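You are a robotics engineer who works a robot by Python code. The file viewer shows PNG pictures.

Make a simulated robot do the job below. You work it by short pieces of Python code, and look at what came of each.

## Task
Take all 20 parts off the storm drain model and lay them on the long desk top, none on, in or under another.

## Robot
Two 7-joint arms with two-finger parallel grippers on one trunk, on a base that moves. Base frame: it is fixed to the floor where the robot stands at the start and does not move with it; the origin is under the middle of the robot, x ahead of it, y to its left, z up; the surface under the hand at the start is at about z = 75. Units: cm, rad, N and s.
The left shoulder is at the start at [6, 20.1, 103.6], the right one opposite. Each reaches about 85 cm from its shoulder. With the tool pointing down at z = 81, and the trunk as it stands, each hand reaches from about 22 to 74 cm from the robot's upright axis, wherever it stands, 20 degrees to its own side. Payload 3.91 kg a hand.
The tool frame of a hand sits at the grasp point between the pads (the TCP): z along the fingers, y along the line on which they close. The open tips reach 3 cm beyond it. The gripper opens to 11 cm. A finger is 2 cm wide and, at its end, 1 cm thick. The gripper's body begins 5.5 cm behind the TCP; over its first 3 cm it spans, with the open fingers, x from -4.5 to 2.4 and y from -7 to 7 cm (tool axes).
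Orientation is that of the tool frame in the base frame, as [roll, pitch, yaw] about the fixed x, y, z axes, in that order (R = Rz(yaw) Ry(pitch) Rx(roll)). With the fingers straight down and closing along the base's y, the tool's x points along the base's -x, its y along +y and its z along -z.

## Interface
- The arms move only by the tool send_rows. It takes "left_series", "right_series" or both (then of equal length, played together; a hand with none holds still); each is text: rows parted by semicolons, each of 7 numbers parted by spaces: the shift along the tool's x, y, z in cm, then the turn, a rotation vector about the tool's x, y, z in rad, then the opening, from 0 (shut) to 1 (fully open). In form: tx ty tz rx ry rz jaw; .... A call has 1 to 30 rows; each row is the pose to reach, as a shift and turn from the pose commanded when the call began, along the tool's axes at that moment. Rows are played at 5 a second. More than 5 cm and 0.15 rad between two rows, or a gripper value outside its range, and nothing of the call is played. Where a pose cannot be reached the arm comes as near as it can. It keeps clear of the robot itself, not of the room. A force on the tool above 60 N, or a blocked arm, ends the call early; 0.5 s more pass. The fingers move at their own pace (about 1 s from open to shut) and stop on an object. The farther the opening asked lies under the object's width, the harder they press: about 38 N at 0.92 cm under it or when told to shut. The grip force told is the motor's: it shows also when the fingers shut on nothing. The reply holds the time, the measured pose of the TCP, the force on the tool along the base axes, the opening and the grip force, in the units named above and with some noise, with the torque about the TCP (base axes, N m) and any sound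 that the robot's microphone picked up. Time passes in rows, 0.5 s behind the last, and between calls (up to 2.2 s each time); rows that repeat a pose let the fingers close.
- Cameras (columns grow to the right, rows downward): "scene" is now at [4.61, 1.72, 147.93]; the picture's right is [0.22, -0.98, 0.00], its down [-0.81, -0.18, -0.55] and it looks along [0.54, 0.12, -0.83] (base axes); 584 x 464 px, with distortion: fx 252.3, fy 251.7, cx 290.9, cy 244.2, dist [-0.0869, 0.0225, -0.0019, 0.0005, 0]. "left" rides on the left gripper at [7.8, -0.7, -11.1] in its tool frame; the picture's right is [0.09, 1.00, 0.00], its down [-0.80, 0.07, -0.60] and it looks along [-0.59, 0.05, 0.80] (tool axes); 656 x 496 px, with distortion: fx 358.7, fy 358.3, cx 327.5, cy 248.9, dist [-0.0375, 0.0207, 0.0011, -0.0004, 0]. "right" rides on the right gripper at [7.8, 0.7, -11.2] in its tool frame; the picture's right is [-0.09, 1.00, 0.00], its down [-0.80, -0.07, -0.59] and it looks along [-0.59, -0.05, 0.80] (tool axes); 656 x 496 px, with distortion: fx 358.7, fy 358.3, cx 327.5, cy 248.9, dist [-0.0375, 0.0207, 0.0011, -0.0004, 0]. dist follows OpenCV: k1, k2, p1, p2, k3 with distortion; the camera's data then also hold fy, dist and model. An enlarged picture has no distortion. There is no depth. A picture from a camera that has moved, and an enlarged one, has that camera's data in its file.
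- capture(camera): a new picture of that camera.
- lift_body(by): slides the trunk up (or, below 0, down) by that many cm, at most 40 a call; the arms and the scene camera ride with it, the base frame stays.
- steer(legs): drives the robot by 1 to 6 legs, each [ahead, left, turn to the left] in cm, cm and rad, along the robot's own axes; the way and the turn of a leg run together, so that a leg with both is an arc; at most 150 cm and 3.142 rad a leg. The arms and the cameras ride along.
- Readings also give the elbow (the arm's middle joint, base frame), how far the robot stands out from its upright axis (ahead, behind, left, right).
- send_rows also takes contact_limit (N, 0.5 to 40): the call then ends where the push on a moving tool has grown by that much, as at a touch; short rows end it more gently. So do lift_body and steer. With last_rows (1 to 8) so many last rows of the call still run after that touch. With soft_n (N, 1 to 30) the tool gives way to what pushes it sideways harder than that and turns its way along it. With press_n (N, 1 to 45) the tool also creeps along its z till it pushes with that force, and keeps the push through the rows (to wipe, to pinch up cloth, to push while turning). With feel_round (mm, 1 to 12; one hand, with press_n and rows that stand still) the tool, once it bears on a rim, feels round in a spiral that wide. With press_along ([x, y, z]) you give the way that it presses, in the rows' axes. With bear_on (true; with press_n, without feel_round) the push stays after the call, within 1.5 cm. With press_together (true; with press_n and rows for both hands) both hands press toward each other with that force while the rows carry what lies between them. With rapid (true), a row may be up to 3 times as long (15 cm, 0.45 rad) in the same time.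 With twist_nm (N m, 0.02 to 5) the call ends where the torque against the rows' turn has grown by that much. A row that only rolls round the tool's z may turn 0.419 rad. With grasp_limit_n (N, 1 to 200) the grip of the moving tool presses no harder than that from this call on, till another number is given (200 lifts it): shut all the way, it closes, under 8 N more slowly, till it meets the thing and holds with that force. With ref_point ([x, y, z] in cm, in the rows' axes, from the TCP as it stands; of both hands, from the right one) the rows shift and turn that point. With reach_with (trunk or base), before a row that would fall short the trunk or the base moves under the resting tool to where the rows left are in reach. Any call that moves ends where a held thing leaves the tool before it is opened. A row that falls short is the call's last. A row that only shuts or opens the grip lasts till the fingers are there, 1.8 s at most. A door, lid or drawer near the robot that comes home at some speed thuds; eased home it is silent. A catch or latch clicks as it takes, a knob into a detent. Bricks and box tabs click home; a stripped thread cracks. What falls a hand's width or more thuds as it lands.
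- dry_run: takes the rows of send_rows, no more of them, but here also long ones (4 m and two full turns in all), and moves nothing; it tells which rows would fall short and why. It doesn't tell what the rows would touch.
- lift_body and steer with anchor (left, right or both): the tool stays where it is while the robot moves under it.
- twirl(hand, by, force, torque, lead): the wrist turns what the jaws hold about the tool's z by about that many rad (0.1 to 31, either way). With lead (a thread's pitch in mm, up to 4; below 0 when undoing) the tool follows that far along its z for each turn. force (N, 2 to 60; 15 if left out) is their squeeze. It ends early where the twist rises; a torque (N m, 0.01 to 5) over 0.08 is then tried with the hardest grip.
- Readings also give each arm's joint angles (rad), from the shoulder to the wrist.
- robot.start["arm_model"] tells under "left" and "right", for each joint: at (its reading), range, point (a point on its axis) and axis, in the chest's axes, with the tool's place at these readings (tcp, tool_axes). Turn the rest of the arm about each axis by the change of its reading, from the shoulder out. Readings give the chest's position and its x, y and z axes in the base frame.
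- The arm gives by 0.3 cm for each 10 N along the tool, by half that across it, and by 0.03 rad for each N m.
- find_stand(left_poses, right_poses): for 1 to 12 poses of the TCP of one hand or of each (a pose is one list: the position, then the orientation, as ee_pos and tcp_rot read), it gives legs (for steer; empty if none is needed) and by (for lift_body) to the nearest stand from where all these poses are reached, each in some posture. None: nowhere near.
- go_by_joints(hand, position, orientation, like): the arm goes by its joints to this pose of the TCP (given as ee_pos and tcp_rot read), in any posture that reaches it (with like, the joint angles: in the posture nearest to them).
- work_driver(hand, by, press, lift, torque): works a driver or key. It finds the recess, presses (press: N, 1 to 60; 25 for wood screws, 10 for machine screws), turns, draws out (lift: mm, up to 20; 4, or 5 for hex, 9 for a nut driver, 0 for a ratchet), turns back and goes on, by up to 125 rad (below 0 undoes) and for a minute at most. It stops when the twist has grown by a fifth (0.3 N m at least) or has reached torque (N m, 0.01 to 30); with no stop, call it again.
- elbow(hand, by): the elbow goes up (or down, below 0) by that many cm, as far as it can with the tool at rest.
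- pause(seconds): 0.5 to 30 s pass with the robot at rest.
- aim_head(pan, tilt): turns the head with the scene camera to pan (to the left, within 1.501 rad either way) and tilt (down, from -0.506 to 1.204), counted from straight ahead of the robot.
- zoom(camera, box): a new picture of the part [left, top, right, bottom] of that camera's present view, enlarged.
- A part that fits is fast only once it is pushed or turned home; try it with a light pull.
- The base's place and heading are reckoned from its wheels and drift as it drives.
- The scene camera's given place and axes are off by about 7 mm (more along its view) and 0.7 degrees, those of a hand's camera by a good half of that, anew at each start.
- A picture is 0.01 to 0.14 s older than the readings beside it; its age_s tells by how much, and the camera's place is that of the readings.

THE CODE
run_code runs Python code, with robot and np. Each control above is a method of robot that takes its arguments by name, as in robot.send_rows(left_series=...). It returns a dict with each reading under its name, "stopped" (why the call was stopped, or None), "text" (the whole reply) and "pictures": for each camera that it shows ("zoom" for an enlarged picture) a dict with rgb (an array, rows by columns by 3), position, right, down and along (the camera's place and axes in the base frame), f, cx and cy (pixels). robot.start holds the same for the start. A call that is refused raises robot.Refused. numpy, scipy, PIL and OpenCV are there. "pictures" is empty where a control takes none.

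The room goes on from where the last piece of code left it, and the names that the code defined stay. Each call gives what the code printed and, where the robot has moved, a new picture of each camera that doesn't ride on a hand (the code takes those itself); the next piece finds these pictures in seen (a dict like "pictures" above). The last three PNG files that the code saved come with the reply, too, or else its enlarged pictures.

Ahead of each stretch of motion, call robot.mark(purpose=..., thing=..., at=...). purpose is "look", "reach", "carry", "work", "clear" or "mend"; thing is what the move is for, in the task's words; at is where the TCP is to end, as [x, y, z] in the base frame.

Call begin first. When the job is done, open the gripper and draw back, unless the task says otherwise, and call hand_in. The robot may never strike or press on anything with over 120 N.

Request:
begin()

```text
The code runs in /workdir/runs/start0.
clock: 0.0
left_ee_pos: [44.45, 25.7, 107.81]
left_tcp_rot: [3.141, -0.002, 3.141]
left_contact_force: [0.3, 0.3, 0.0]
left_ft_torque: [-0.02, 0.01, 0.01]
left_grip_width: 10.99
left_grasp_force: 0.0
left_joint angles: [-0.075, 0.244, 0.012, 1.574, -0.36, 1.368, 0.168]
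left_elbow: [14.08, 30.97, 134.7]
right_ee_pos: [44.41, -4.85, 107.51]
right_tcp_rot: [3.14, 0.001, 3.14]
right_contact_force: [0.3, -0.9, 0.5]
right_ft_torque: [-0.04, -0.01, -0.02]
right_grip_width: 11.0
right_grasp_force: 0.1
right_joint angles: [-0.178, 0.529, 0.525, 1.492, -0.532, 1.44, 0.812]
right_elbow: [22.8, -27.32, 132.06]
trunk travel left (down, up): [-48.0, 11.0]
robot x, y, heading: [0.12, 0.08, 0.0]
stands out: [49.6, 28.7, 37.4, 34.9]
chest position: [0.2, -0.04, 103.59]
chest axes: [[1.0, 0.0, -0.0018], [0.0, 1.0, -0.0004], [0.0018, 0.0004, 1.0]]
head pan, tilt: [0.222, 0.983]
at 0 s; pictures: scene
```

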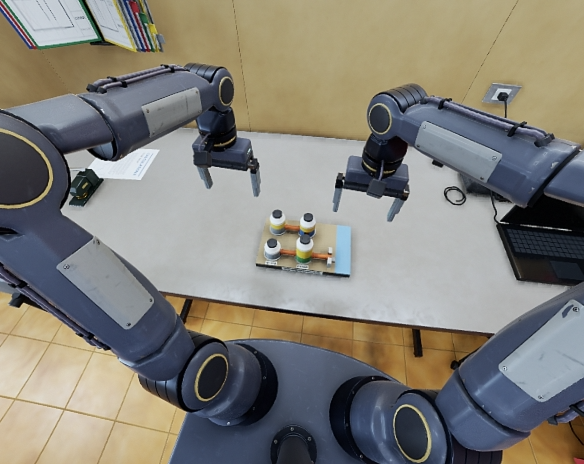

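```python
from PIL import Image
import cv2, json
print(robot.start.keys())
def save(p,name):
    Image.fromarray(p['rgb']).save(name)
z=robot.zoom(camera='scene',box=[245,190,365,290]); print(z['text']); Z0=z['pictures']['zoom']; save(Z0,'z0.png')
print({k:v for k,v in Z0.items() if k!='rgb'}, Z0['rgb'].shape)
L0=robot.capture(camera='left')['pictures']['left']; save(L0,'l0.png')
R0=robot.capture(camera='right')['pictures']['right']; save(R0,'r0.png')
print({k:v for k,v in L0.items() if k!='rgb'})
print({k:v for k,v in R0.items() if k!='rgb'})
```

```text
dict_keys(['stopped', 'text', 'clock', 'left_ee_pos', 'left_tcp_rot', 'left_contact_force', 'left_ft_torque', 'left_grip_width', 'left_grasp_force', 'left_joint angles', 'left_elbow', 'right_ee_pos', 'right_tcp_rot', 'right_contact_force', 'right_ft_torque', 'right_grip_width', 'right_grasp_force', 'right_joint angles', 'right_elbow', 'trunk travel left (down, up)', 'robot x, y, heading', 'stands out', 'chest position', 'chest axes', 'head pan, tilt', 'pictures', 'arm_model'])
4.56 times; it has an f, cx and cy of its own
{'position': array([  4.61,   1.72, 147.93]), 'right': array([ 0.2206, -0.9754,  0.    ]), 'down': array([-0.8121, -0.1837, -0.5538]), 'along': array([ 0.5402,  0.1222, -0.8326]), 'f': 1150.6, 'cx': 226.4, 'cy': 250.1, 'age_s': 0.03} (462, 584, 3)
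{'position': array([ 36.78,  25.18, 118.82]), 'right': array([-8.850e-02,  9.961e-01, -3.000e-04]), 'down': array([0.8021, 0.0714, 0.593 ]), 'along': array([ 0.5906,  0.0523, -0.8052]), 'f': 358.7, 'cx': 327.5, 'cy': 248.9, 'fy': 358.3, 'dist': array([-0.0375,  0.0207,  0.0011, -0.0004,  0.    ]), 'model': 'radial', 'age_s': 0.031}
{'position': array([ 36.47,  -4.23, 118.76]), 'right': array([8.830e-02, 9.961e-01, 3.000e-04]), 'down': array([ 0.8012, -0.0712,  0.5943]), 'along': array([ 0.5919, -0.0522, -0.8043]), 'f': 358.7, 'cx': 327.5, 'cy': 248.9, 'fy': 358.3, 'dist': array([-0.0375,  0.0207,  0.0011, -0.0004,  0.    ]), 'model': 'radial', 'age_s': 0.022}
at 0 s; pictures: z0.png, l0.png, r0.png
```

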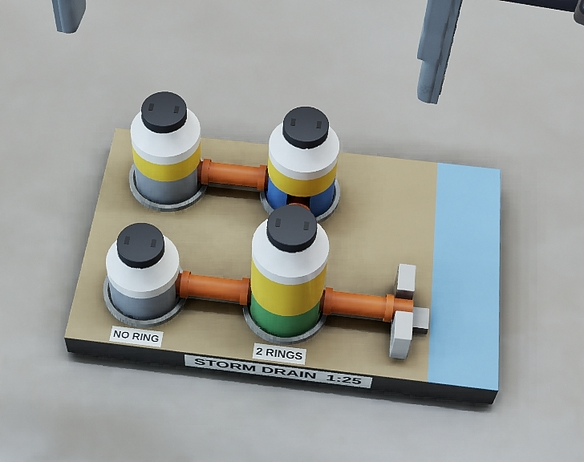

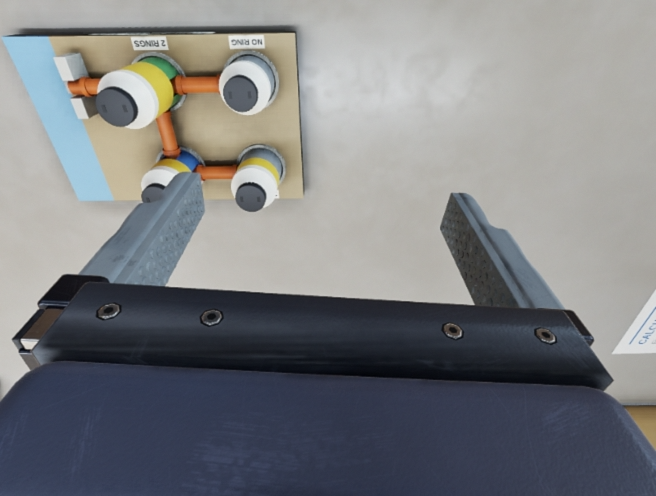

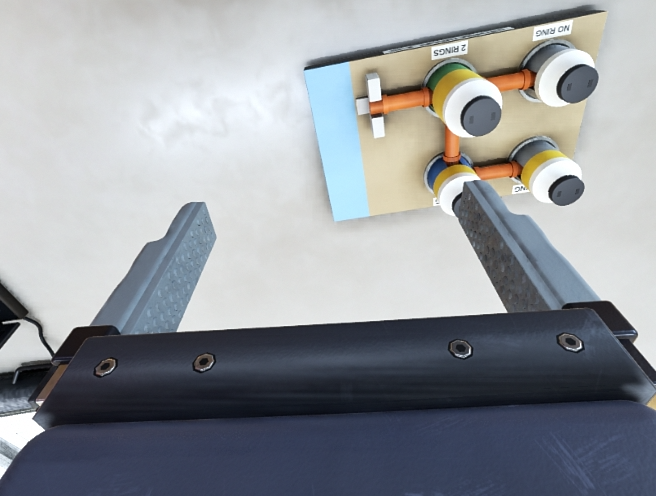

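```python
def zoom(cam,box,name=None):
    z=robot.zoom(camera=cam,box=box); p=z['pictures']['zoom']
    if name: save(p,name)
    return p
ZL=zoom('left',[40,20,310,225],'zl.png')
ZR=zoom('right',[345,15,615,220],'zr.png')
ZS=zoom('scene',[258,203,342,273],'zs.png')
for p in (ZL,ZR,ZS): print({k:v for k,v in p.items() if k!='rgb'}, p['rgb'].shape)
S0=robot.start['pictures']['scene']
```

```text
{'position': array([ 36.78,  25.18, 118.82]), 'right': array([-8.850e-02,  9.961e-01, -3.000e-04]), 'down': array([0.8021, 0.0714, 0.593 ]), 'along': array([ 0.5906,  0.0523, -0.8052]), 'f': 856.3, 'cx': 697.7, 'cy': 558.1, 'age_s': 0.031} (502, 656, 3)
{'position': array([ 36.47,  -4.23, 118.76]), 'right': array([8.830e-02, 9.961e-01, 3.000e-04]), 'down': array([ 0.8012, -0.0712,  0.5943]), 'along': array([ 0.5919, -0.0522, -0.8043]), 'f': 854.2, 'cx': -41.7, 'cy': 569.7, 'age_s': 0.022} (502, 656, 3)
{'position': array([  4.61,   1.72, 147.93]), 'right': array([ 0.2206, -0.9754,  0.    ]), 'down': array([-0.8121, -0.1837, -0.5538]), 'along': array([ 0.5402,  0.1222, -0.8326]), 'f': 1654.3, 'cx': 231.7, 'cy': 271.8, 'age_s': 0.03} (462, 584, 3)
at 0 s; pictures: zl.png, zr.png, zs.png
```

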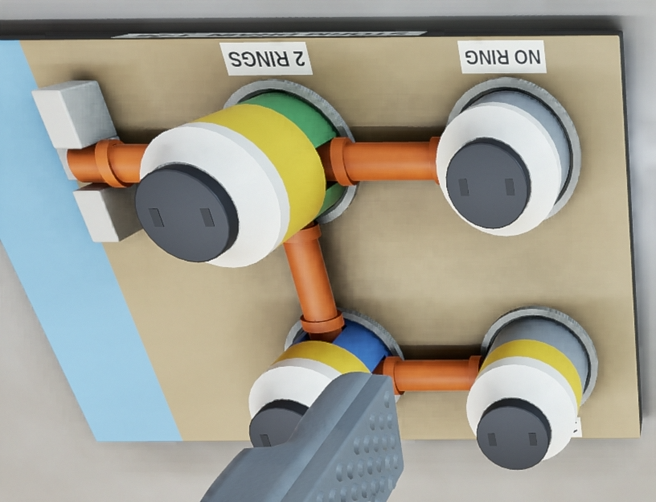

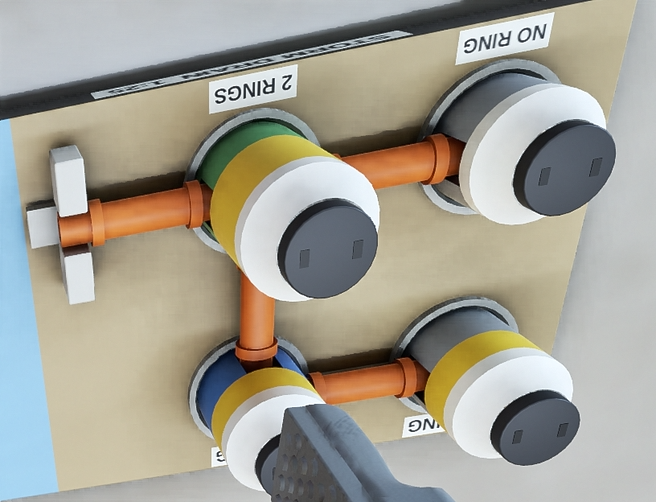

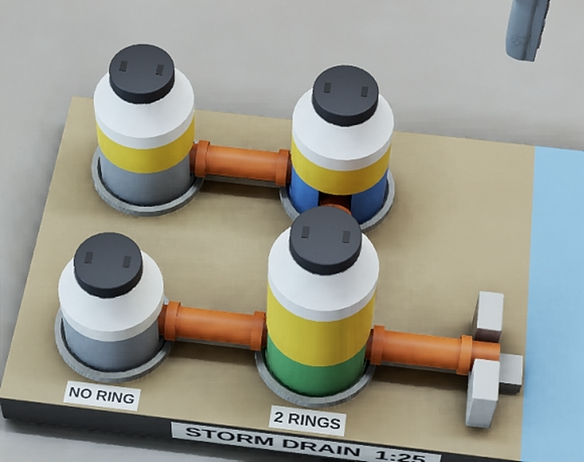

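```python
def ray(p,u,v):
    if 'dist' in p and p.get('dist') is not None:
        K=np.array([[p['f'],0,p['cx']],[0,p.get('fy',p['f']),p['cy']],[0,0,1]])
        x,y=cv2.undistortPoints(np.array([[[u,v]]],float),K,np.array(p['dist'],float))[0,0]
    else:
        x=(u-p['cx'])/p['f']; y=(v-p['cy'])/p['f']
    d=np.array(p['right'])*x+np.array(p['down'])*y+np.array(p['along'])
    return np.array(p['position'],float), d/np.linalg.norm(d)
def tri(*obs):
    A=np.zeros((3,3));b=np.zeros(3);rs=[]
    for p,u,v in obs:
        o,d=ray(p,u,v);M=np.eye(3)-np.outer(d,d);A+=M;b+=M@o;rs.append((o,M))
    X=np.linalg.solve(A,b)
    return X,[round(float(np.linalg.norm(M@(X-o))),2) for o,M in rs]
def onz(p,u,v,z):
    o,d=ray(p,u,v);return o+d*(z-o[2])/d[2]
def proj(p,X):
    X=np.atleast_2d(np.array(X,float))-np.array(p['position'])
    c=np.stack([X@np.array(p['right']),X@np.array(p['down']),X@np.array(p['along'])],1)
    if 'dist' in p and p.get('dist') is not None:
        K=np.array([[p['f'],0,p['cx']],[0,p.get('fy',p['f']),p['cy']],[0,0,1]])
        return cv2.projectPoints(c,np.zeros(3),np.zeros(3),K,np.array(p['dist'],float))[0][:,0]
    return np.stack([p['cx']+p['f']*c[:,0]/c[:,2],p['cy']+p['f']*c[:,1]/c[:,2]],1)
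np.set_printoptions(precision=2,suppress=True)
print('lid NR',tri((ZL,487.5,187.5),(ZR,570,172),(ZS,108,260)))
print('lid 2R',tri((ZL,181.5,217),(ZR,332,254),(ZS,326,236)))
print('lid far left',tri((ZL,513,438.5),(ZR,540,433),(ZS,142,68)))
print('lid far right',tri((ZL,287,440),(ZS,346,90)))
print('board corner near left',tri((L0,296,33),(R0,606,11),(Z0,65,337)))
print('board corner near right',tri((L0,3,36),(R0,304,70),(Z0,498,390)))
print('board corner far right',tri((L0,79,200),(R0,336,221),(Z0,500,169)))
print('board corner far left',tri((L0,303,197),(Z0,116,128)))
a=zoom('left',[70,50,190,140],'a.png')
b=zoom('right',[410,50,530,140],'b.png')
c=zoom('right',[490,30,610,120],'c.png')
```

```text
lid NR (array([45.47, 17.55, 84.11]), [0.33, 0.4, 0.68])
lid 2R (array([46.53,  7.63, 87.7 ]), [0.27, 0.53, 0.73])
lid far left (array([55.32, 18.42, 86.15]), [0.44, 0.39, 0.71])
lid far right (array([57.52,  7.99, 84.16]), [0.29, 0.29])
board corner near left (array([40.57, 22.03, 77.78]), [0.34, 0.32, 0.63])
board corner near right (array([43.56, -7.92, 76.56]), [0.16, 0.57, 0.7])
board corner far right (array([62.54, -6.07, 76.95]), [0.25, 0.71, 0.86])
board corner far left (array([60.12, 23.68, 76.33]), [0.46, 0.46])
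at 0 s; pictures: a.png, b.png, c.png
```

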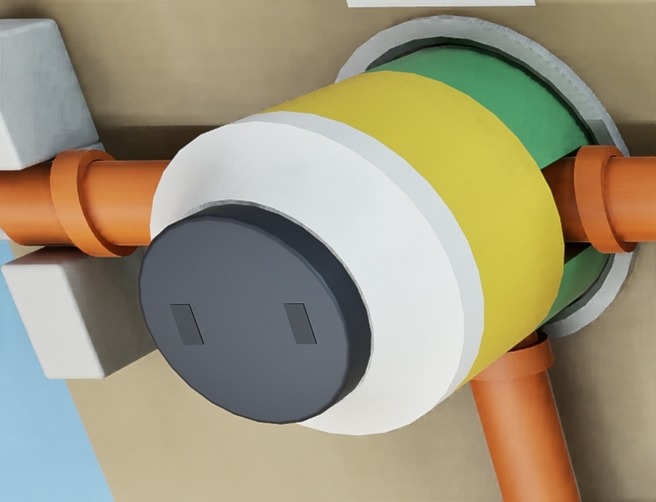

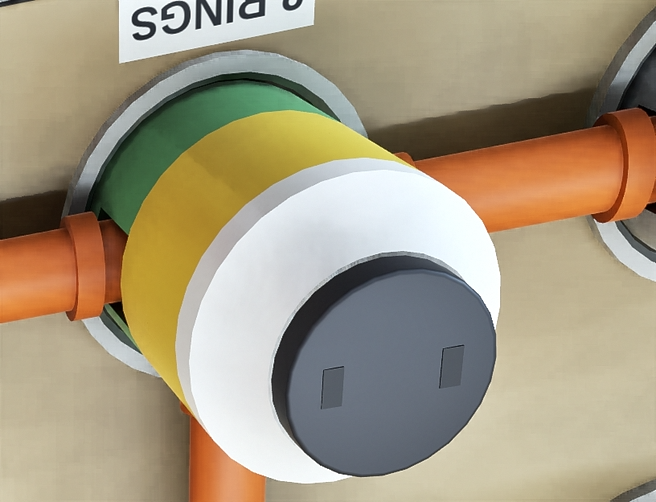

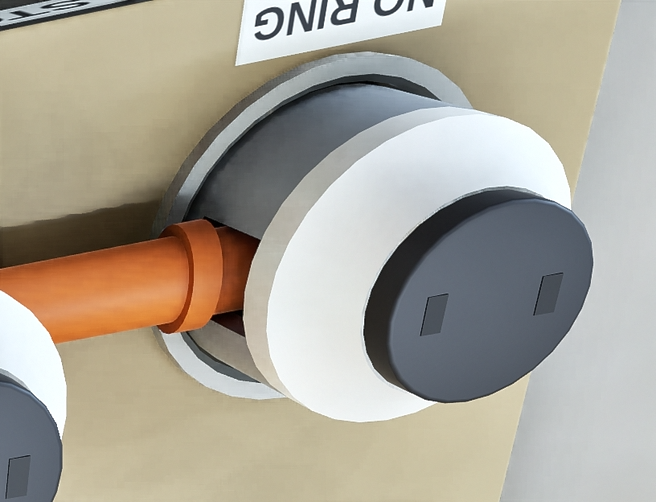

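```python
FL1=zoom('left',[120,155,230,240]); FL2=zoom('left',[415,175,525,260])
FR1=zoom('right',[140,185,250,270]); FR2=zoom('right',[430,165,540,250])
SL=zoom('scene',[180,135,277,212]); SR=zoom('scene',[318,160,415,237])
def mosaic(ps,name,cols=2):
    ims=[p['rgb'] if isinstance(p,dict) else p for p in ps]
    h=max(i.shape[0] for i in ims);w=max(i.shape[1] for i in ims)
    rows=(len(ims)+cols-1)//cols
    M=np.zeros((rows*h,cols*w,3),np.uint8)
    for k,i in enumerate(ims): M[(k//cols)*h:(k//cols)*h+i.shape[0],(k%cols)*w:(k%cols)*w+i.shape[1]]=i
    Image.fromarray(M).save(name); print(name,h,w)
mosaic([FL1,FL2],'a.png');mosaic([FR1,FR2],'b.png');mosaic([SL,SR],'c.png')
print(robot.start['arm_model'])
```

```text
a.png 502 656
b.png 502 656
c.png 462 584
{'left': {'at': [-0.07435, 0.24417, 0.01257, 1.57376, -0.35936, 1.36781, 0.16755], 'range': [[-2.25147, 2.25147], [-1.46608, 2.05949], [-2.56563, 2.56563], [0.03491, 2.6529], [-2.86234, 2.86234], [-2.00713, 2.00713], [-3.00197, 3.00197]], 'point': [[5.84, 14.59, -15.08], [5.81, 20.1, 0.04], [8.24, 23.3, 9.35], [13.91, 30.76, 31.08], [23.55, 29.13, 29.09], [44.06, 25.67, 24.87], [44.07, 25.67, 17.87]], 'axis': [[-0.0017, 0.3425, 0.9395], [0.0749, 0.9369, -0.3414], [-0.2394, -0.3155, -0.9182], [0.087, 0.935, -0.3439], [-0.9663, 0.1632, 0.1991], [0.1667, 0.986, 0.0008], [-0.0026, -0.0004, 1.0]], 'slides': [False, False, False, False, False, False, False], 'tcp': [44.11, 25.68, 4.37], 'tool_axes': [[-1.0, -0.0001, -0.0026], [-0.0001, 1.0, 0.0004], [0.0026, 0.0004, -1.0]]}, 'right': {'at': [-0.1782, 0.52814, 0.525, 1.49278, -0.53267, 1.44025, 0.8114], 'range': [[-2.25147, 2.25147], [-1.46608, 2.05949], [-2.56563, 2.56563], [0.03491, 2.6529], [-2.86234, 2.86234], [-2.00713, 2.00713], [-3.00197, 3.00197]], 'point': [[5.84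, -14.66, -15.09], [5.81, -20.18, 0.02], [10.83, -22.34, 8.57], [22.53, -27.37, 28.51], [29.35, -20.19, 27.24], [43.86, -4.95, 24.54], [43.88, -4.94, 17.54]], 'axis': [[0.0017, 0.3433, -0.9392], [-0.1778, 0.9244, 0.3375], [0.4945, -0.2126, 0.8428], [-0.5803, 0.6411, 0.5022], [0.6837, 0.7186, -0.1273], [-0.7246, 0.6891, -0.0017], [0.0032, 0.0009, -1.0]], 'slides': [False, False, False, False, False, False, False], 'tcp': [43.92, -4.93, 4.04], 'tool_axes': [[-1.0, 0.0009, -0.0032], [0.0009, 1.0, 0.0009], [0.0032, 0.0009, -1.0]]}}
at 0 s; pictures: a.png, b.png, c.png
```

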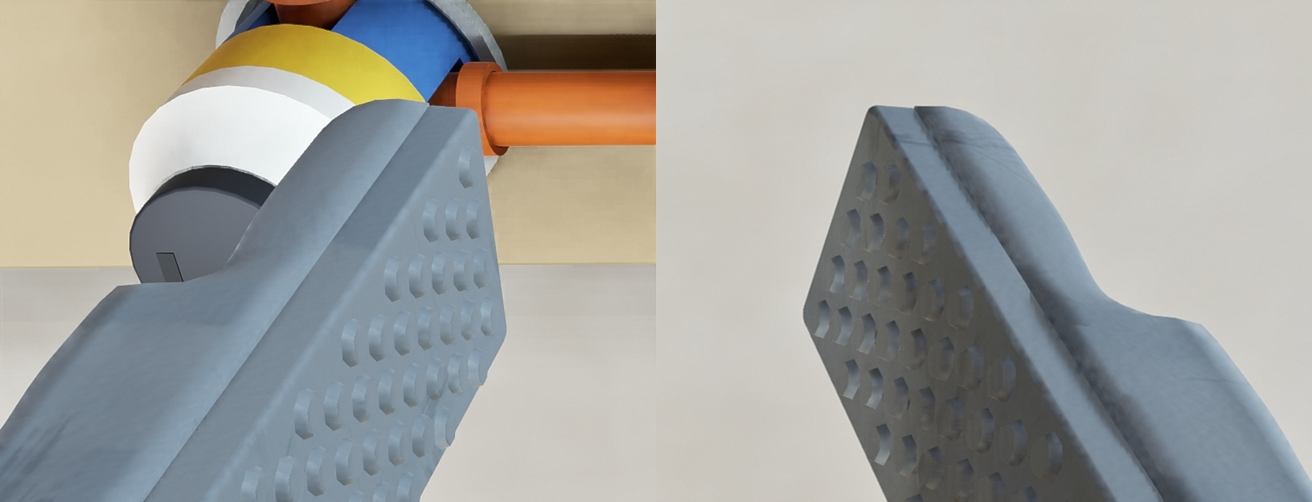

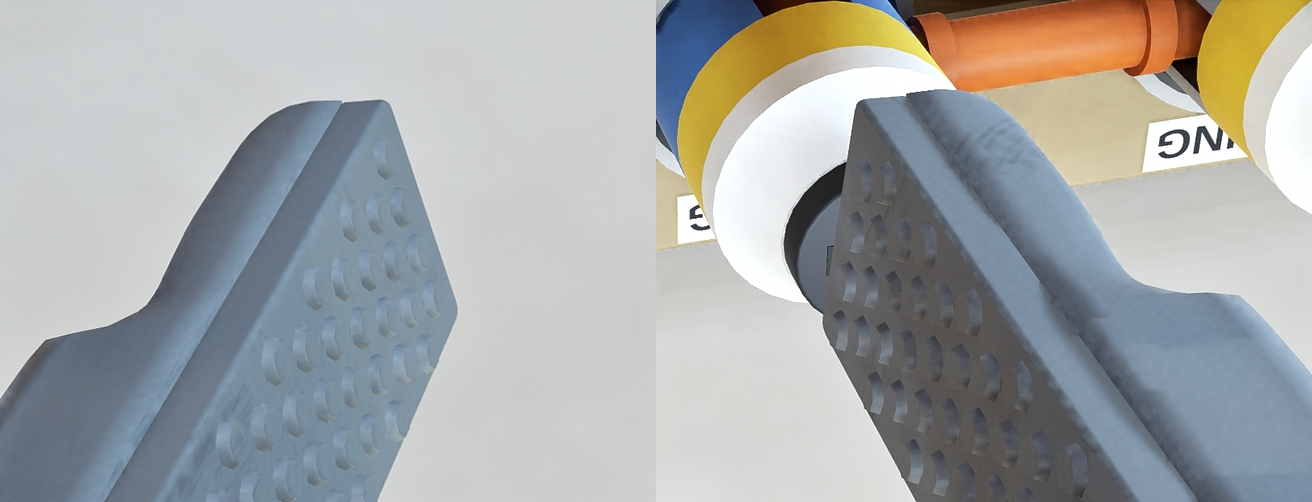

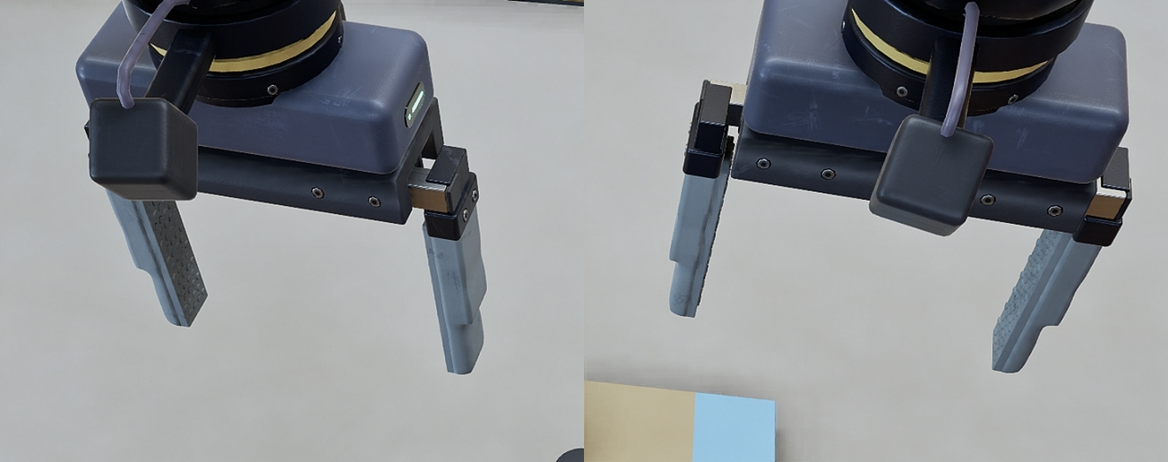

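```python
from scipy.spatial.transform import Rotation as Rot
st=robot.start
def pose(r,h): return np.array(r[h+'_ee_pos'],float), Rot.from_euler('xyz',r[h+'_tcp_rot']).as_matrix()
for h,ps in (('left',(FL1,FL2,SL)),('right',(FR1,FR2,SR))):
    P,R=pose(st,h)
    for p,s in ((ps[0],-1),(ps[1],1)):
        print(h,s,proj(p,[P+R@np.array([x,5.5*s,3]) for x in (1,-1)]).ravel(), 'scene',proj(ps[2],[P+R@np.array([x,5.5*s,3]) for x in (1,-1)]).ravel())
c=robot.capture(camera='left'); print(c.keys()); print(c['text'])
def zat(cam,X,ref=None,zf=6,name=None):
    if ref is None: ref=robot.capture(camera=cam)['pictures'][cam]
    u,v=proj(ref,X)[0]; H,W=ref['rgb'].shape[:2]; w=W/zf;h=H/zf
    l=min(max(u-w/2,0),W-w); t=min(max(v-h/2,0),H-h)
    return zoom(cam,[int(l),int(t),int(l+w),int(t+h)],name)
LID={'A':[45.47,17.55,84.11],'B':[46.53,7.63,87.7],'C':[55.32,18.42,86.15],'D':[56.4,8.5,86]}
ZZ={}
for cam,ref in (('left',L0),('right',R0),('scene',S0)):
    for k in 'ABCD':
        ZZ[cam,k]=zat(cam,np.array(LID[k])-[0,0,3],ref)
mosaic([ZZ['left',k] for k in 'ABCD'],'a.png');mosaic([ZZ['right',k] for k in 'ABCD'],'b.png')
Image.fromarray(ZS['rgb']).resize((584*2,462*2),Image.BICUBIC).save('c.png')
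```

```text
left -1 [449.06  90.78 482.74 331.55] scene [428.88 376.74 443.71 342.54]
left 1 [218.91  96.71 145.01 321.1 ] scene [176.69 334.07 195.64 301.37]
right -1 [384.84  50.46 456.19 270.01] scene [377.98 365.66 379.29 326.25]
right 1 [148.85  54.11 117.34 288.32] scene [ 89.14 316.25  95.78 278.66]
dict_keys(['stopped', 'text', 'taken', 'pictures'])
taken
a.png 502 656
b.png 502 656
at 0 s; pictures: a.png, b.png, c.png
```

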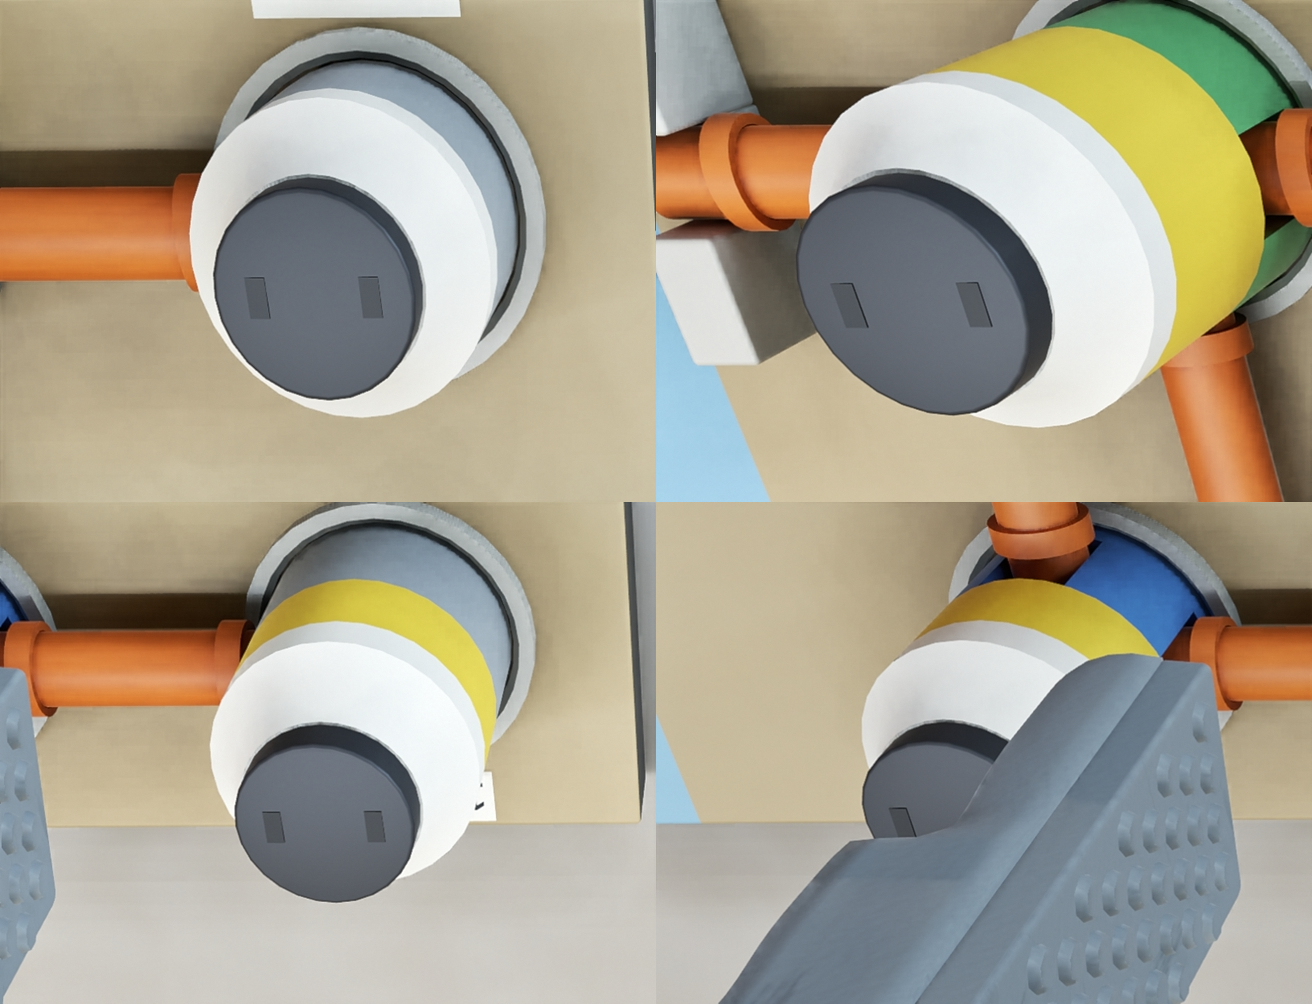

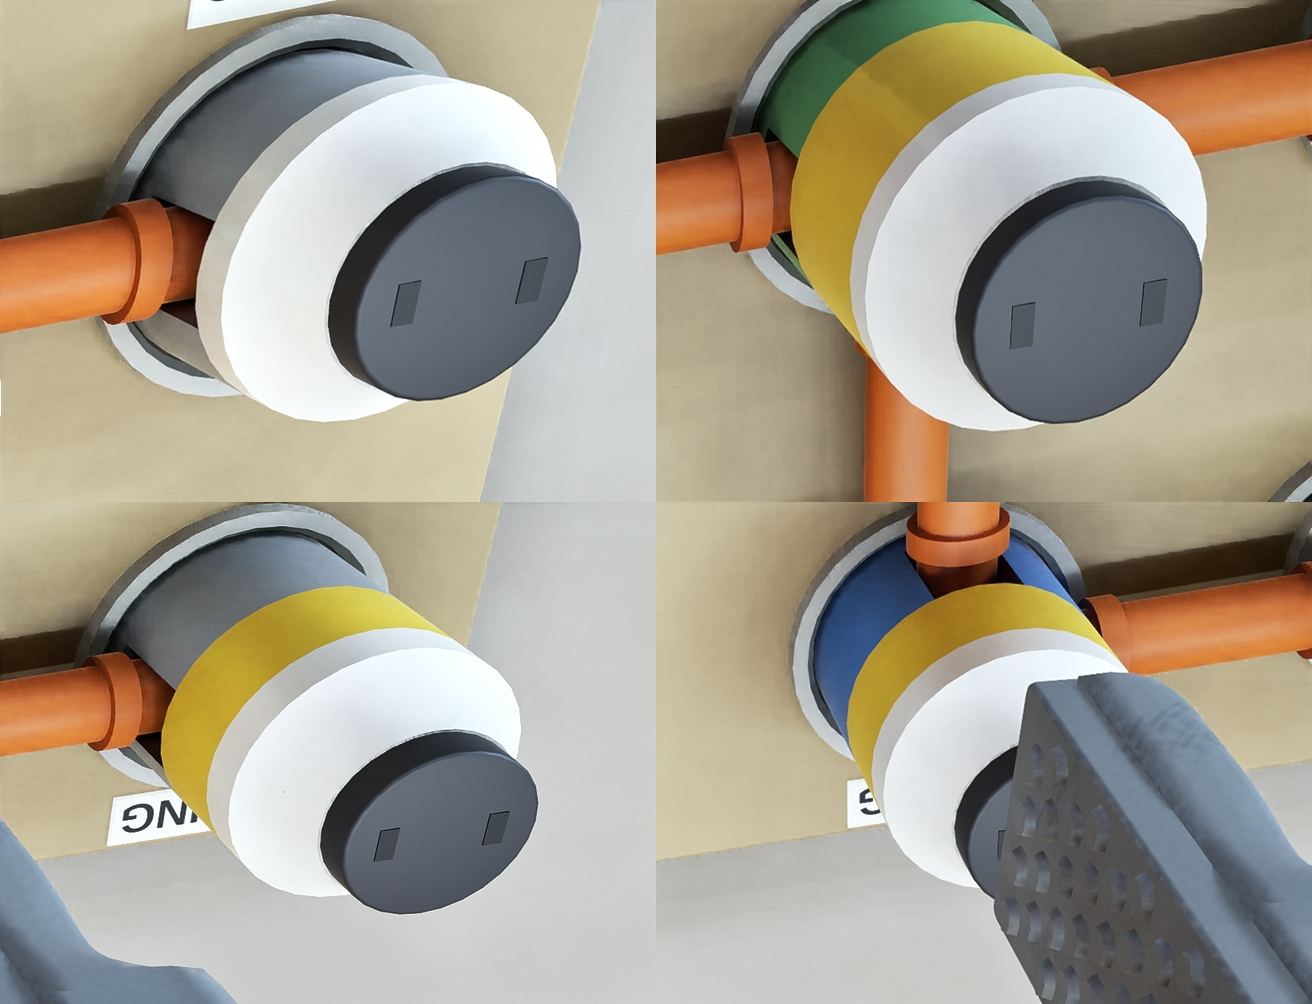

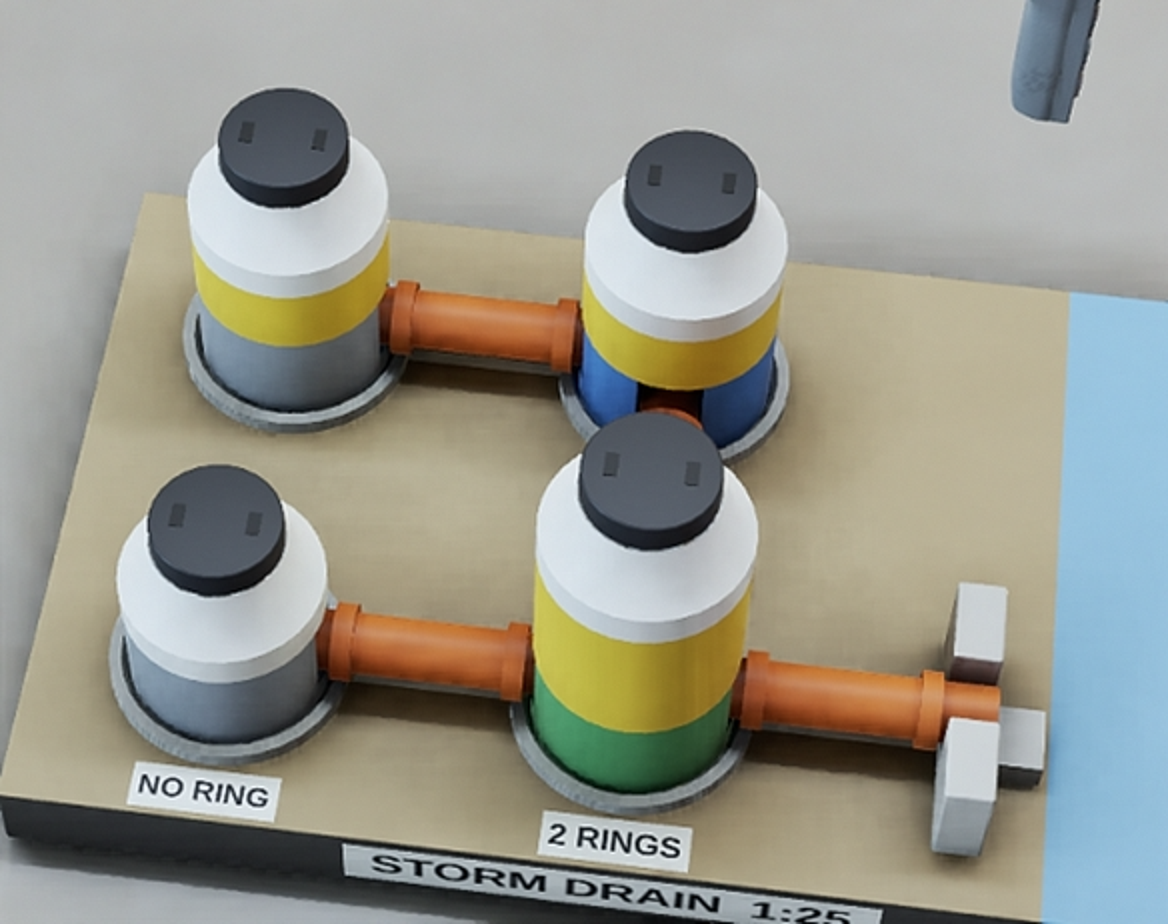

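```python
from scipy.optimize import least_squares
OBS=[]   # (cam,pic,u,v,name,sigma px)
FOBS=[]  # (cam,pic,u,v,hand,P,R,sx,sy,halfopen,sigma)
def h2(u,v): return (u+.5)/2-.5,(v+.5)/2-.5
for cam,d in (('left',{'A':[(257.5,298),(371,297)],'B':[(194,305),(318.5,304)],'C':[(273.5,325.5),(374.5,324.5)]}),('right',{'A':[(405.5,303.5),(531.5,281)],'B':[(366.5,326),(497.5,302.5)],'C':[(386.5,343),(495,326.5)]})):
    for k,(m,p) in d.items():
        OBS.append((cam,ZZ[cam,k],*m,k+'m',1.5));OBS.append((cam,ZZ[cam,k],*p,k+'p',1.5))
for k,(p,m) in {'A':[(177,515),(254,524)],'B':[(611,464),(693,474)],'C':[(246,132),(319.5,140)],'D':[(654.5,175),(729,183)]}.items():
    OBS.append(('scene',ZS,*h2(*m),k+'m',1));OBS.append(('scene',ZS,*h2(*p),k+'p',1))
OBS.append(('left',ZZ['left','D'],246,321,'Dm',2))
def subpix(p,u,v,w=4):
    g=p['rgb'][:,:,2].astype(np.float32)
    c=cv2.cornerSubPix(g,np.array([[[u,v]]],np.float32),(w,w),(-1,-1),(3,50,0.01))[0,0]
    if np.hypot(c[0]-u,c[1]-v)>2.5: print('far',u,v,c); return u,v
    return float(c[0]),float(c[1])
lab={'bN_fl':[(546,73),(546.5,48),h2(135,761)],'bN_fr':[(461.5,74),(455,66),h2(281,778)],'bN_nr':[(457.5,41),(459.5,30),h2(274,822)],'bN_nl':[(544,40),(553.5,12),h2(127,805)],
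'b2_fl':[(313,75),(296.5,97),h2(541,811)],'b2_fr':[(227,76),(211,114),h2(693,828)],'b2_nr':[(218.5,43),(209,81),h2(689,873)],'b2_nl':[(305.5,42),(297,64),h2(537,855)]}
for n,l in lab.items():
    for cam,p,uv in zip(('left','right','scene'),(ZL,ZR,ZS),l):
        OBS.append((cam,p,*subpix(p,*uv),n,0.8))
# high zoom on board corners
BC={'nl':[40.57,22.03,77.4],'nr':[43.56,-7.92,76.8],'fr':[62.54,-6.07,76.95],'fl':[59.8,23.68,77]}
for cam,ref in (('left',L0),('right',R0)):
    for k in BC: ZZ[cam,k]=zat(cam,BC[k],ref)
mosaic([ZZ['left',k] for k in BC],'a.png');mosaic([ZZ['right',k] for k in BC],'b.png')
Image.fromarray(Z0['rgb']).resize((584*2,462*2),Image.BICUBIC).save('c.png')
```

```text
far 457.5 41 [460.11  37.02]
far 459.5 30 [462.09  26.91]
far 136.75 410.75 [134.35 412.91]
far 553.5 12 [551.19   8.92]
far 218.5 43 [220.73  39.59]
a.png 502 656
b.png 502 656
at 0 s; pictures: a.png, b.png, c.png
```

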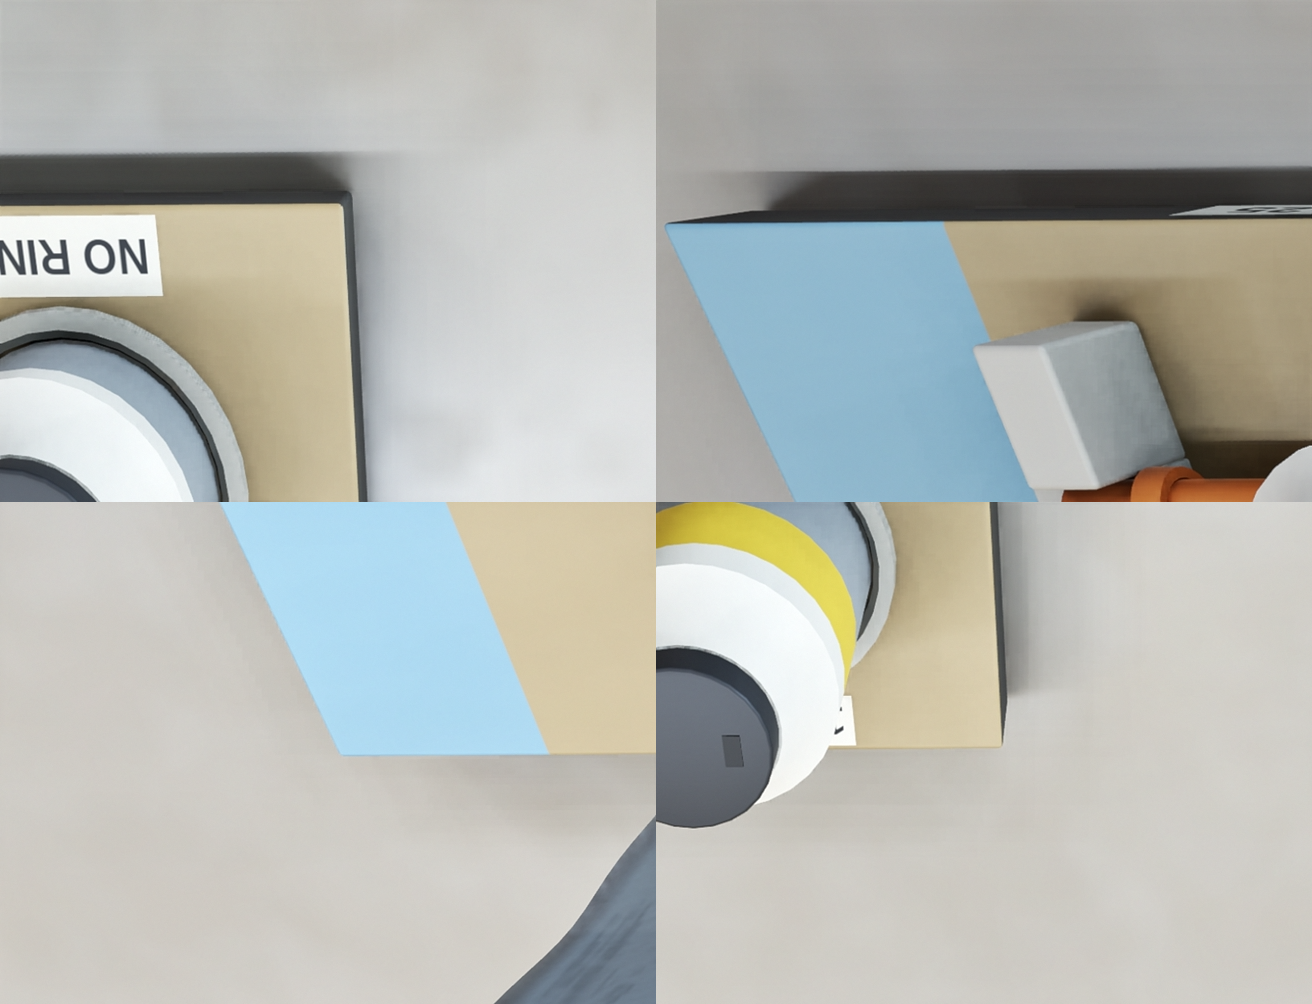

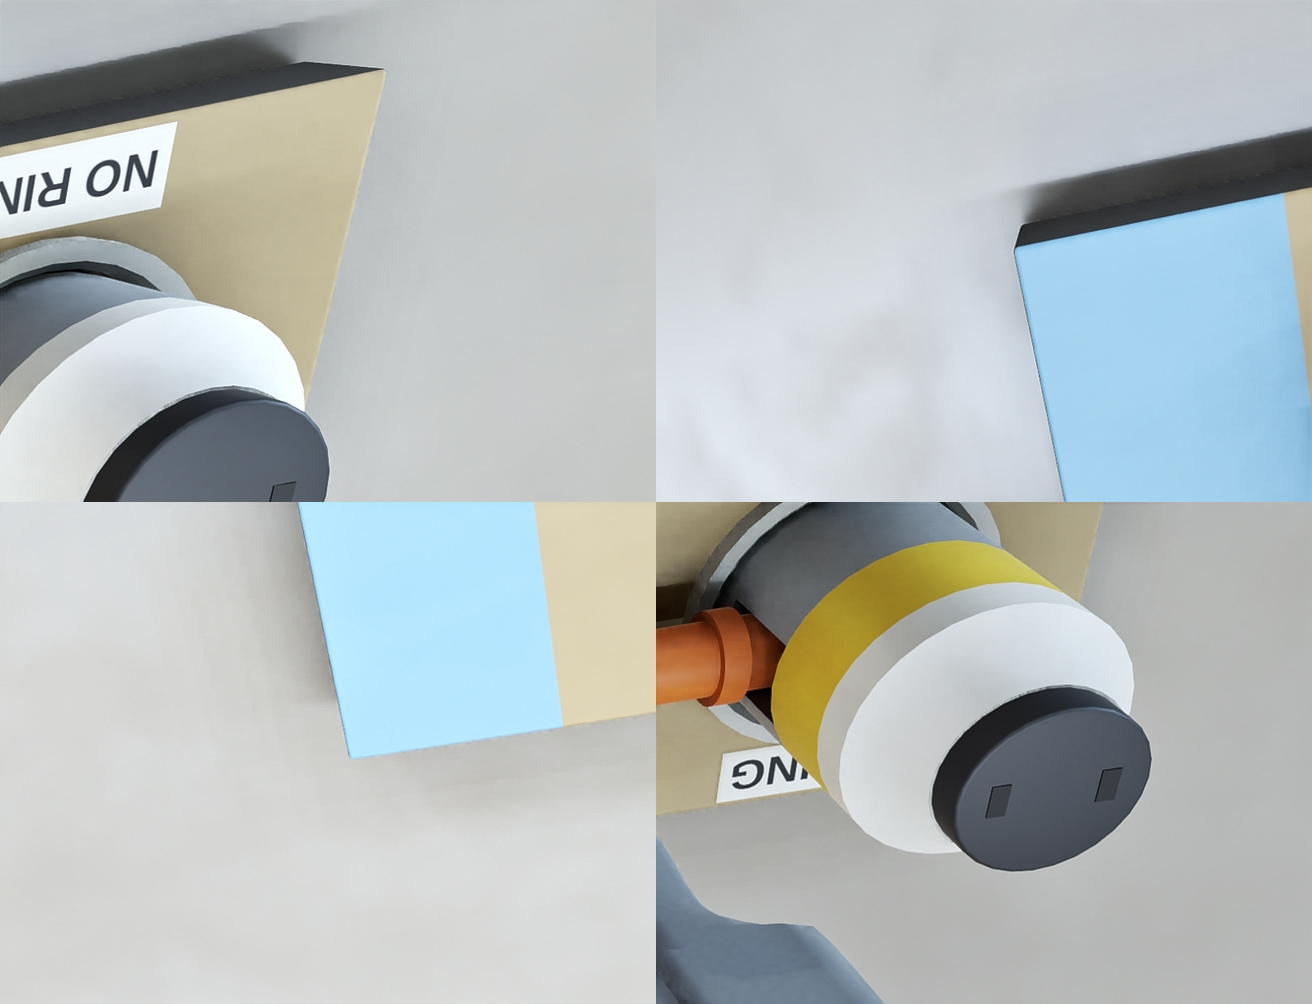

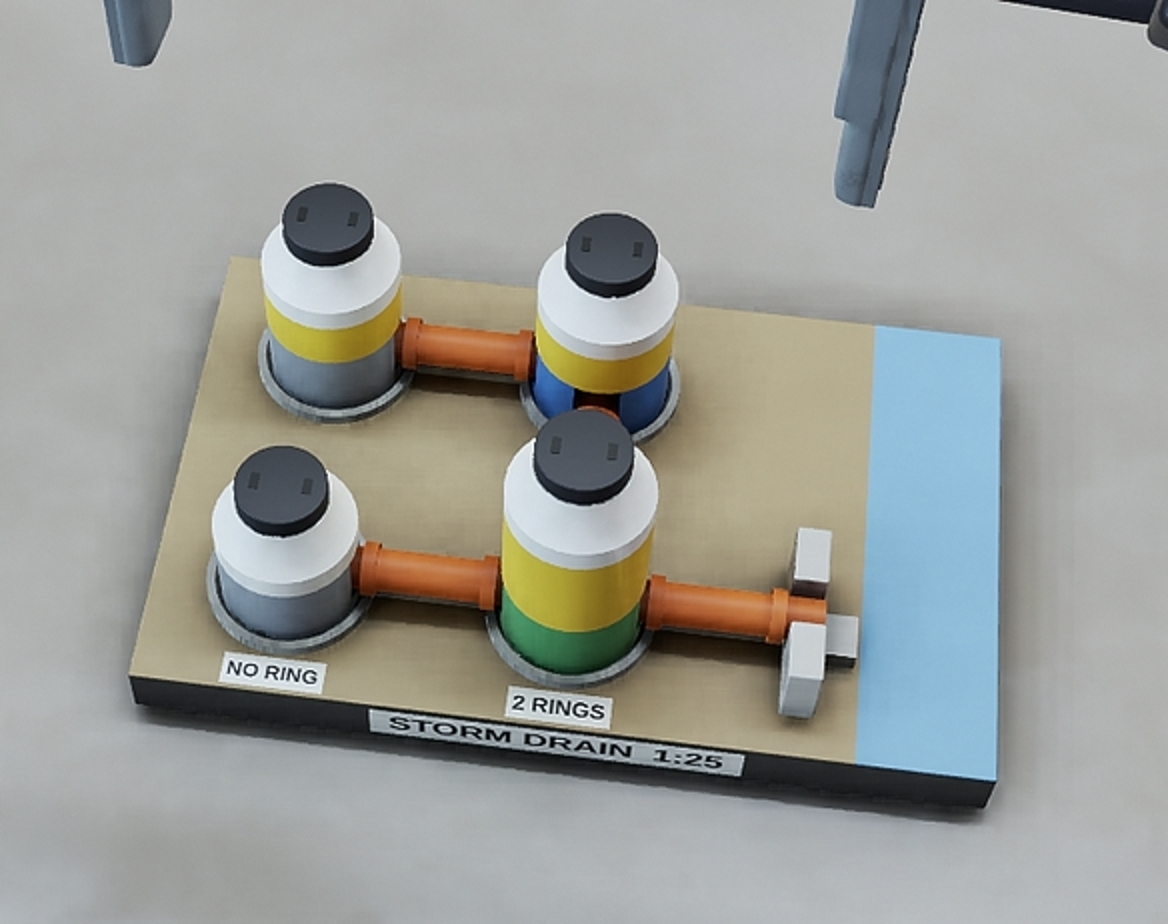

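```python
for cam,k,uv,n in [('left','nl',(343,204),'b_nl'),('left','nr',(9,223),'b_nr'),('left','nr',(287,221),'b_nw'),('left','fr',(341,253),'b_fr'),('left','fr',(550,252),'b_fw'),('left','fl',(347,245),'b_fl'),
 ('left','nl',(156,214.5),'bN_nl'),('left','nl',(162.5,295.5),'bN_fl'),('left','nl',(351,191),'t_nl'),('left','nr',(100,211),'t_nr'),
 ('right','nl',(386,70),'b_nl'),('right','nl',(302,61),'t_nl'),('right','nl',(177.5,121),'bN_nl'),('right','nl',(162,207),'bN_fl'),('right','nr',(358,248),'b_nr'),('right','nr',(366,225),'t_nr'),('right','nr',(627,193),'b_nw'),('right','fr',(349,257),'b_fr'),('right','fr',(563,224),'b_fw')]:
    OBS.append((cam,ZZ[cam,k],*uv,n,1.5))
for uv,n in [((129,675),'b_nl'),((996,781),'b_nr'),((1001,339),'b_fr'),((231,256),'b_fl'),((856,763),'b_nw'),((875,326),'b_fw'),((137,704),'t_nl'),((988,808),'t_nr')]:
    OBS.append(('scene',Z0,*h2(*uv),n,0.8))
PL,RL=pose(st,'left');PR,RR=pose(st,'right')
FOBS=[('left',FL1,475,108,PL,RL,1,-1,5.5,3),('left',FL1,508,334,PL,RL,-1,-1,5.5,3),('left',FL2,215,105,PL,RL,1,1,5.5,3),('left',FL2,145,317,PL,RL,-1,1,5.5,3),
('right',FR1,386,99,PR,RR,1,-1,5.5,3),('right',FR1,459,313,PR,RR,-1,-1,5.5,3),('right',FR2,201,99,PR,RR,1,1,5.5,3),('right',FR2,165,320,PR,RR,-1,1,5.5,3),
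('scene',SL,190,327,PL,RL,1,1,5.5,2.5),('scene',SL,208,295,PL,RL,-1,1,5.5,2.5),('scene',SL,448,372,PL,RL,1,-1,5.5,2.5),
('scene',SR,110,317,PR,RR,1,1,5.5,2.5),('scene',SR,409,370,PR,RR,1,-1,5.5,2.5),('scene',SR,409,332,PR,RR,-1,-1,5.5,2.5)]
CAMS=['left','right','scene']
CAL={c:np.zeros(6) for c in CAMS}
def corr(p,cam,c=None):
    c=CAL[cam] if c is None else c
    M=np.stack([p['right'],p['down'],p['along']],1)
    M2=M@Rot.from_rotvec(c[3:]).as_matrix()
    q=dict(p);q['position']=np.array(p['position'])+M@c[:3];q['right'],q['down'],q['along']=M2.T
    return q
def BA(verbose=True):
    names=sorted({o[4] for o in OBS})
    X0=[]
    for n in names:
        ob=[(corr(o[1],o[0]),o[2],o[3]) for o in OBS if o[4]==n]
        X0.append(tri(*ob)[0] if len(ob)>1 else onz(*ob[0],86))
    x0=np.concatenate([CAL[c] for c in CAMS]+[[1,3,0,77,75]]+X0)
    def res(x):
        cal={c:x[6*i:6*i+6] for i,c in enumerate(CAMS)};wx,tz,dy,zb,zt=x[18:23];X=dict(zip(names,x[23:].reshape(-1,3)))
        r=[]
        for cam,p,u,v,n,s in OBS: r+=list((proj(corr(p,cam,cal[cam]),X[n])[0]-[u,v])/s)
        for cam,p,u,v,P,R,sx,sy,ho,s in FOBS: r+=list((proj(corr(p,cam,cal[cam]),P+R@np.array([sx*wx,sy*(ho+dy),tz]))[0]-[u,v])/s)
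        for c in CAMS:
            k=1 if c=='scene' else .55
            r+=list(cal[c][:3]/(.5*k))+list(cal[c][3:]/(.009*k))
        r+=[(wx-1)/.05,(tz-3)/.05,dy/.08]
        for n in names:
            if n[0]=='b': r.append((X[n][2]-zb)/.02)
            if n[0]=='t': r.append((X[n][2]-zt)/.02)
        for k in 'ABCD': r.append((X[k+'m'][2]-X[k+'p'][2])/.02)
        r.append((X['Dm'][2]-X['Cm'][2])/.02)
        return np.array(r)
    s=least_squares(res,x0,loss='soft_l1',f_scale=2)
    x=s.x;cov=np.linalg.inv(s.jac.T@s.jac);sd=np.sqrt(np.diag(cov))
    for i,c in enumerate(CAMS): CAL[c]=x[6*i:6*i+6]; print(c,CAL[c][:3],np.degrees(CAL[c][3:]))
    print('finger,zb,zt',x[18:23],sd[18:23],'rms',np.sqrt(np.mean(s.fun**2)))
    X=dict(zip(names,x[23:].reshape(-1,3)))
    if verbose:
        for i,n in enumerate(names): print(n,X[n],sd[23+3*i:26+3*i])
        k=2*len(OBS);print('finger res',s.fun[k:k+2*len(FOBS)])
        for i,o in enumerate(OBS):
            if np.abs(s.fun[2*i:2*i+2]).max()>2.5: print('big',o[0],o[4],s.fun[2*i:2*i+2])
    return X
X=BA()
```

```text
left [-0.06  0.03 -0.55] [-0.02 -0.08  0.04]
right [-0.19 -0.43  0.26] [-0.24  0.02 -0.12]
scene [-0.38 -0.23  0.76] [-0.15 -0.3  -0.41]
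finger,zb,zt [ 0.97  2.99  0.08 77.74 75.54] [0.01 0.05 0.04 0.16 0.18] rms 0.596492586498193
Am [45.39 16.72 83.98] [0.08 0.03 0.14]
Ap [45.23 18.51 83.98] [0.08 0.03 0.14]
Bm [46.36  6.81 87.94] [0.08 0.02 0.12]
Bp [46.19  8.6  87.94] [0.08 0.02 0.12]
Cm [55.31 17.65 85.97] [0.09 0.03 0.14]
Cp [55.14 19.43 85.97] [0.09 0.03 0.14]
Dm [56.23  7.74 85.97] [0.1  0.05 0.14]
Dp [56.07  9.54 85.97] [0.12 0.06 0.14]
b2_fl [42.95  9.18 77.74] [0.09 0.03 0.16]
b2_fr [43.29  5.61 77.74] [0.09 0.04 0.16]
b2_nl [41.76  9.08 77.73] [0.09 0.03 0.16]
b2_nr [42.09  5.49 77.74] [0.09 0.04 0.16]
bN_fl [42.01 19.09 77.75] [0.09 0.03 0.16]
bN_fr [42.35 15.53 77.74] [0.09 0.03 0.16]
bN_nl [40.82 18.99 77.73] [0.09 0.03 0.16]
bN_nr [41.16 15.41 77.74] [0.09 0.03 0.16]
b_fl [59.11 23.9  77.74] [0.14 0.05 0.16]
b_fr [61.93 -5.77 77.73] [0.14 0.07 0.16]
b_fw [61.47 -1.03 77.74] [0.14 0.06 0.16]
b_nl [40.4  22.1  77.73] [0.09 0.04 0.16]
b_nr [43.19 -7.52 77.73] [0.1  0.06 0.16]
b_nw [42.74 -2.81 77.74] [0.09 0.05 0.16]
t_nl [40.39 22.08 75.54] [0.09 0.04 0.18]
t_nr [43.21 -7.53 75.54] [0.1  0.06 0.18]
finger res [ 0.29 -0.92 -0.62 -0.96 -0.09  0.56  0.19  0.26  0.57 -0.84 -0.35 -0.96
 -0.21  0.82 -0.1   3.23 -0.63  0.33 -0.3   0.28 -0.37  0.51 -0.13 -0.25
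 -0.44 -0.26  0.05 -0.69]
big scene bN_nl [-0.98 -2.93]
at 0 s; pictures: none, as the robot has not moved
```

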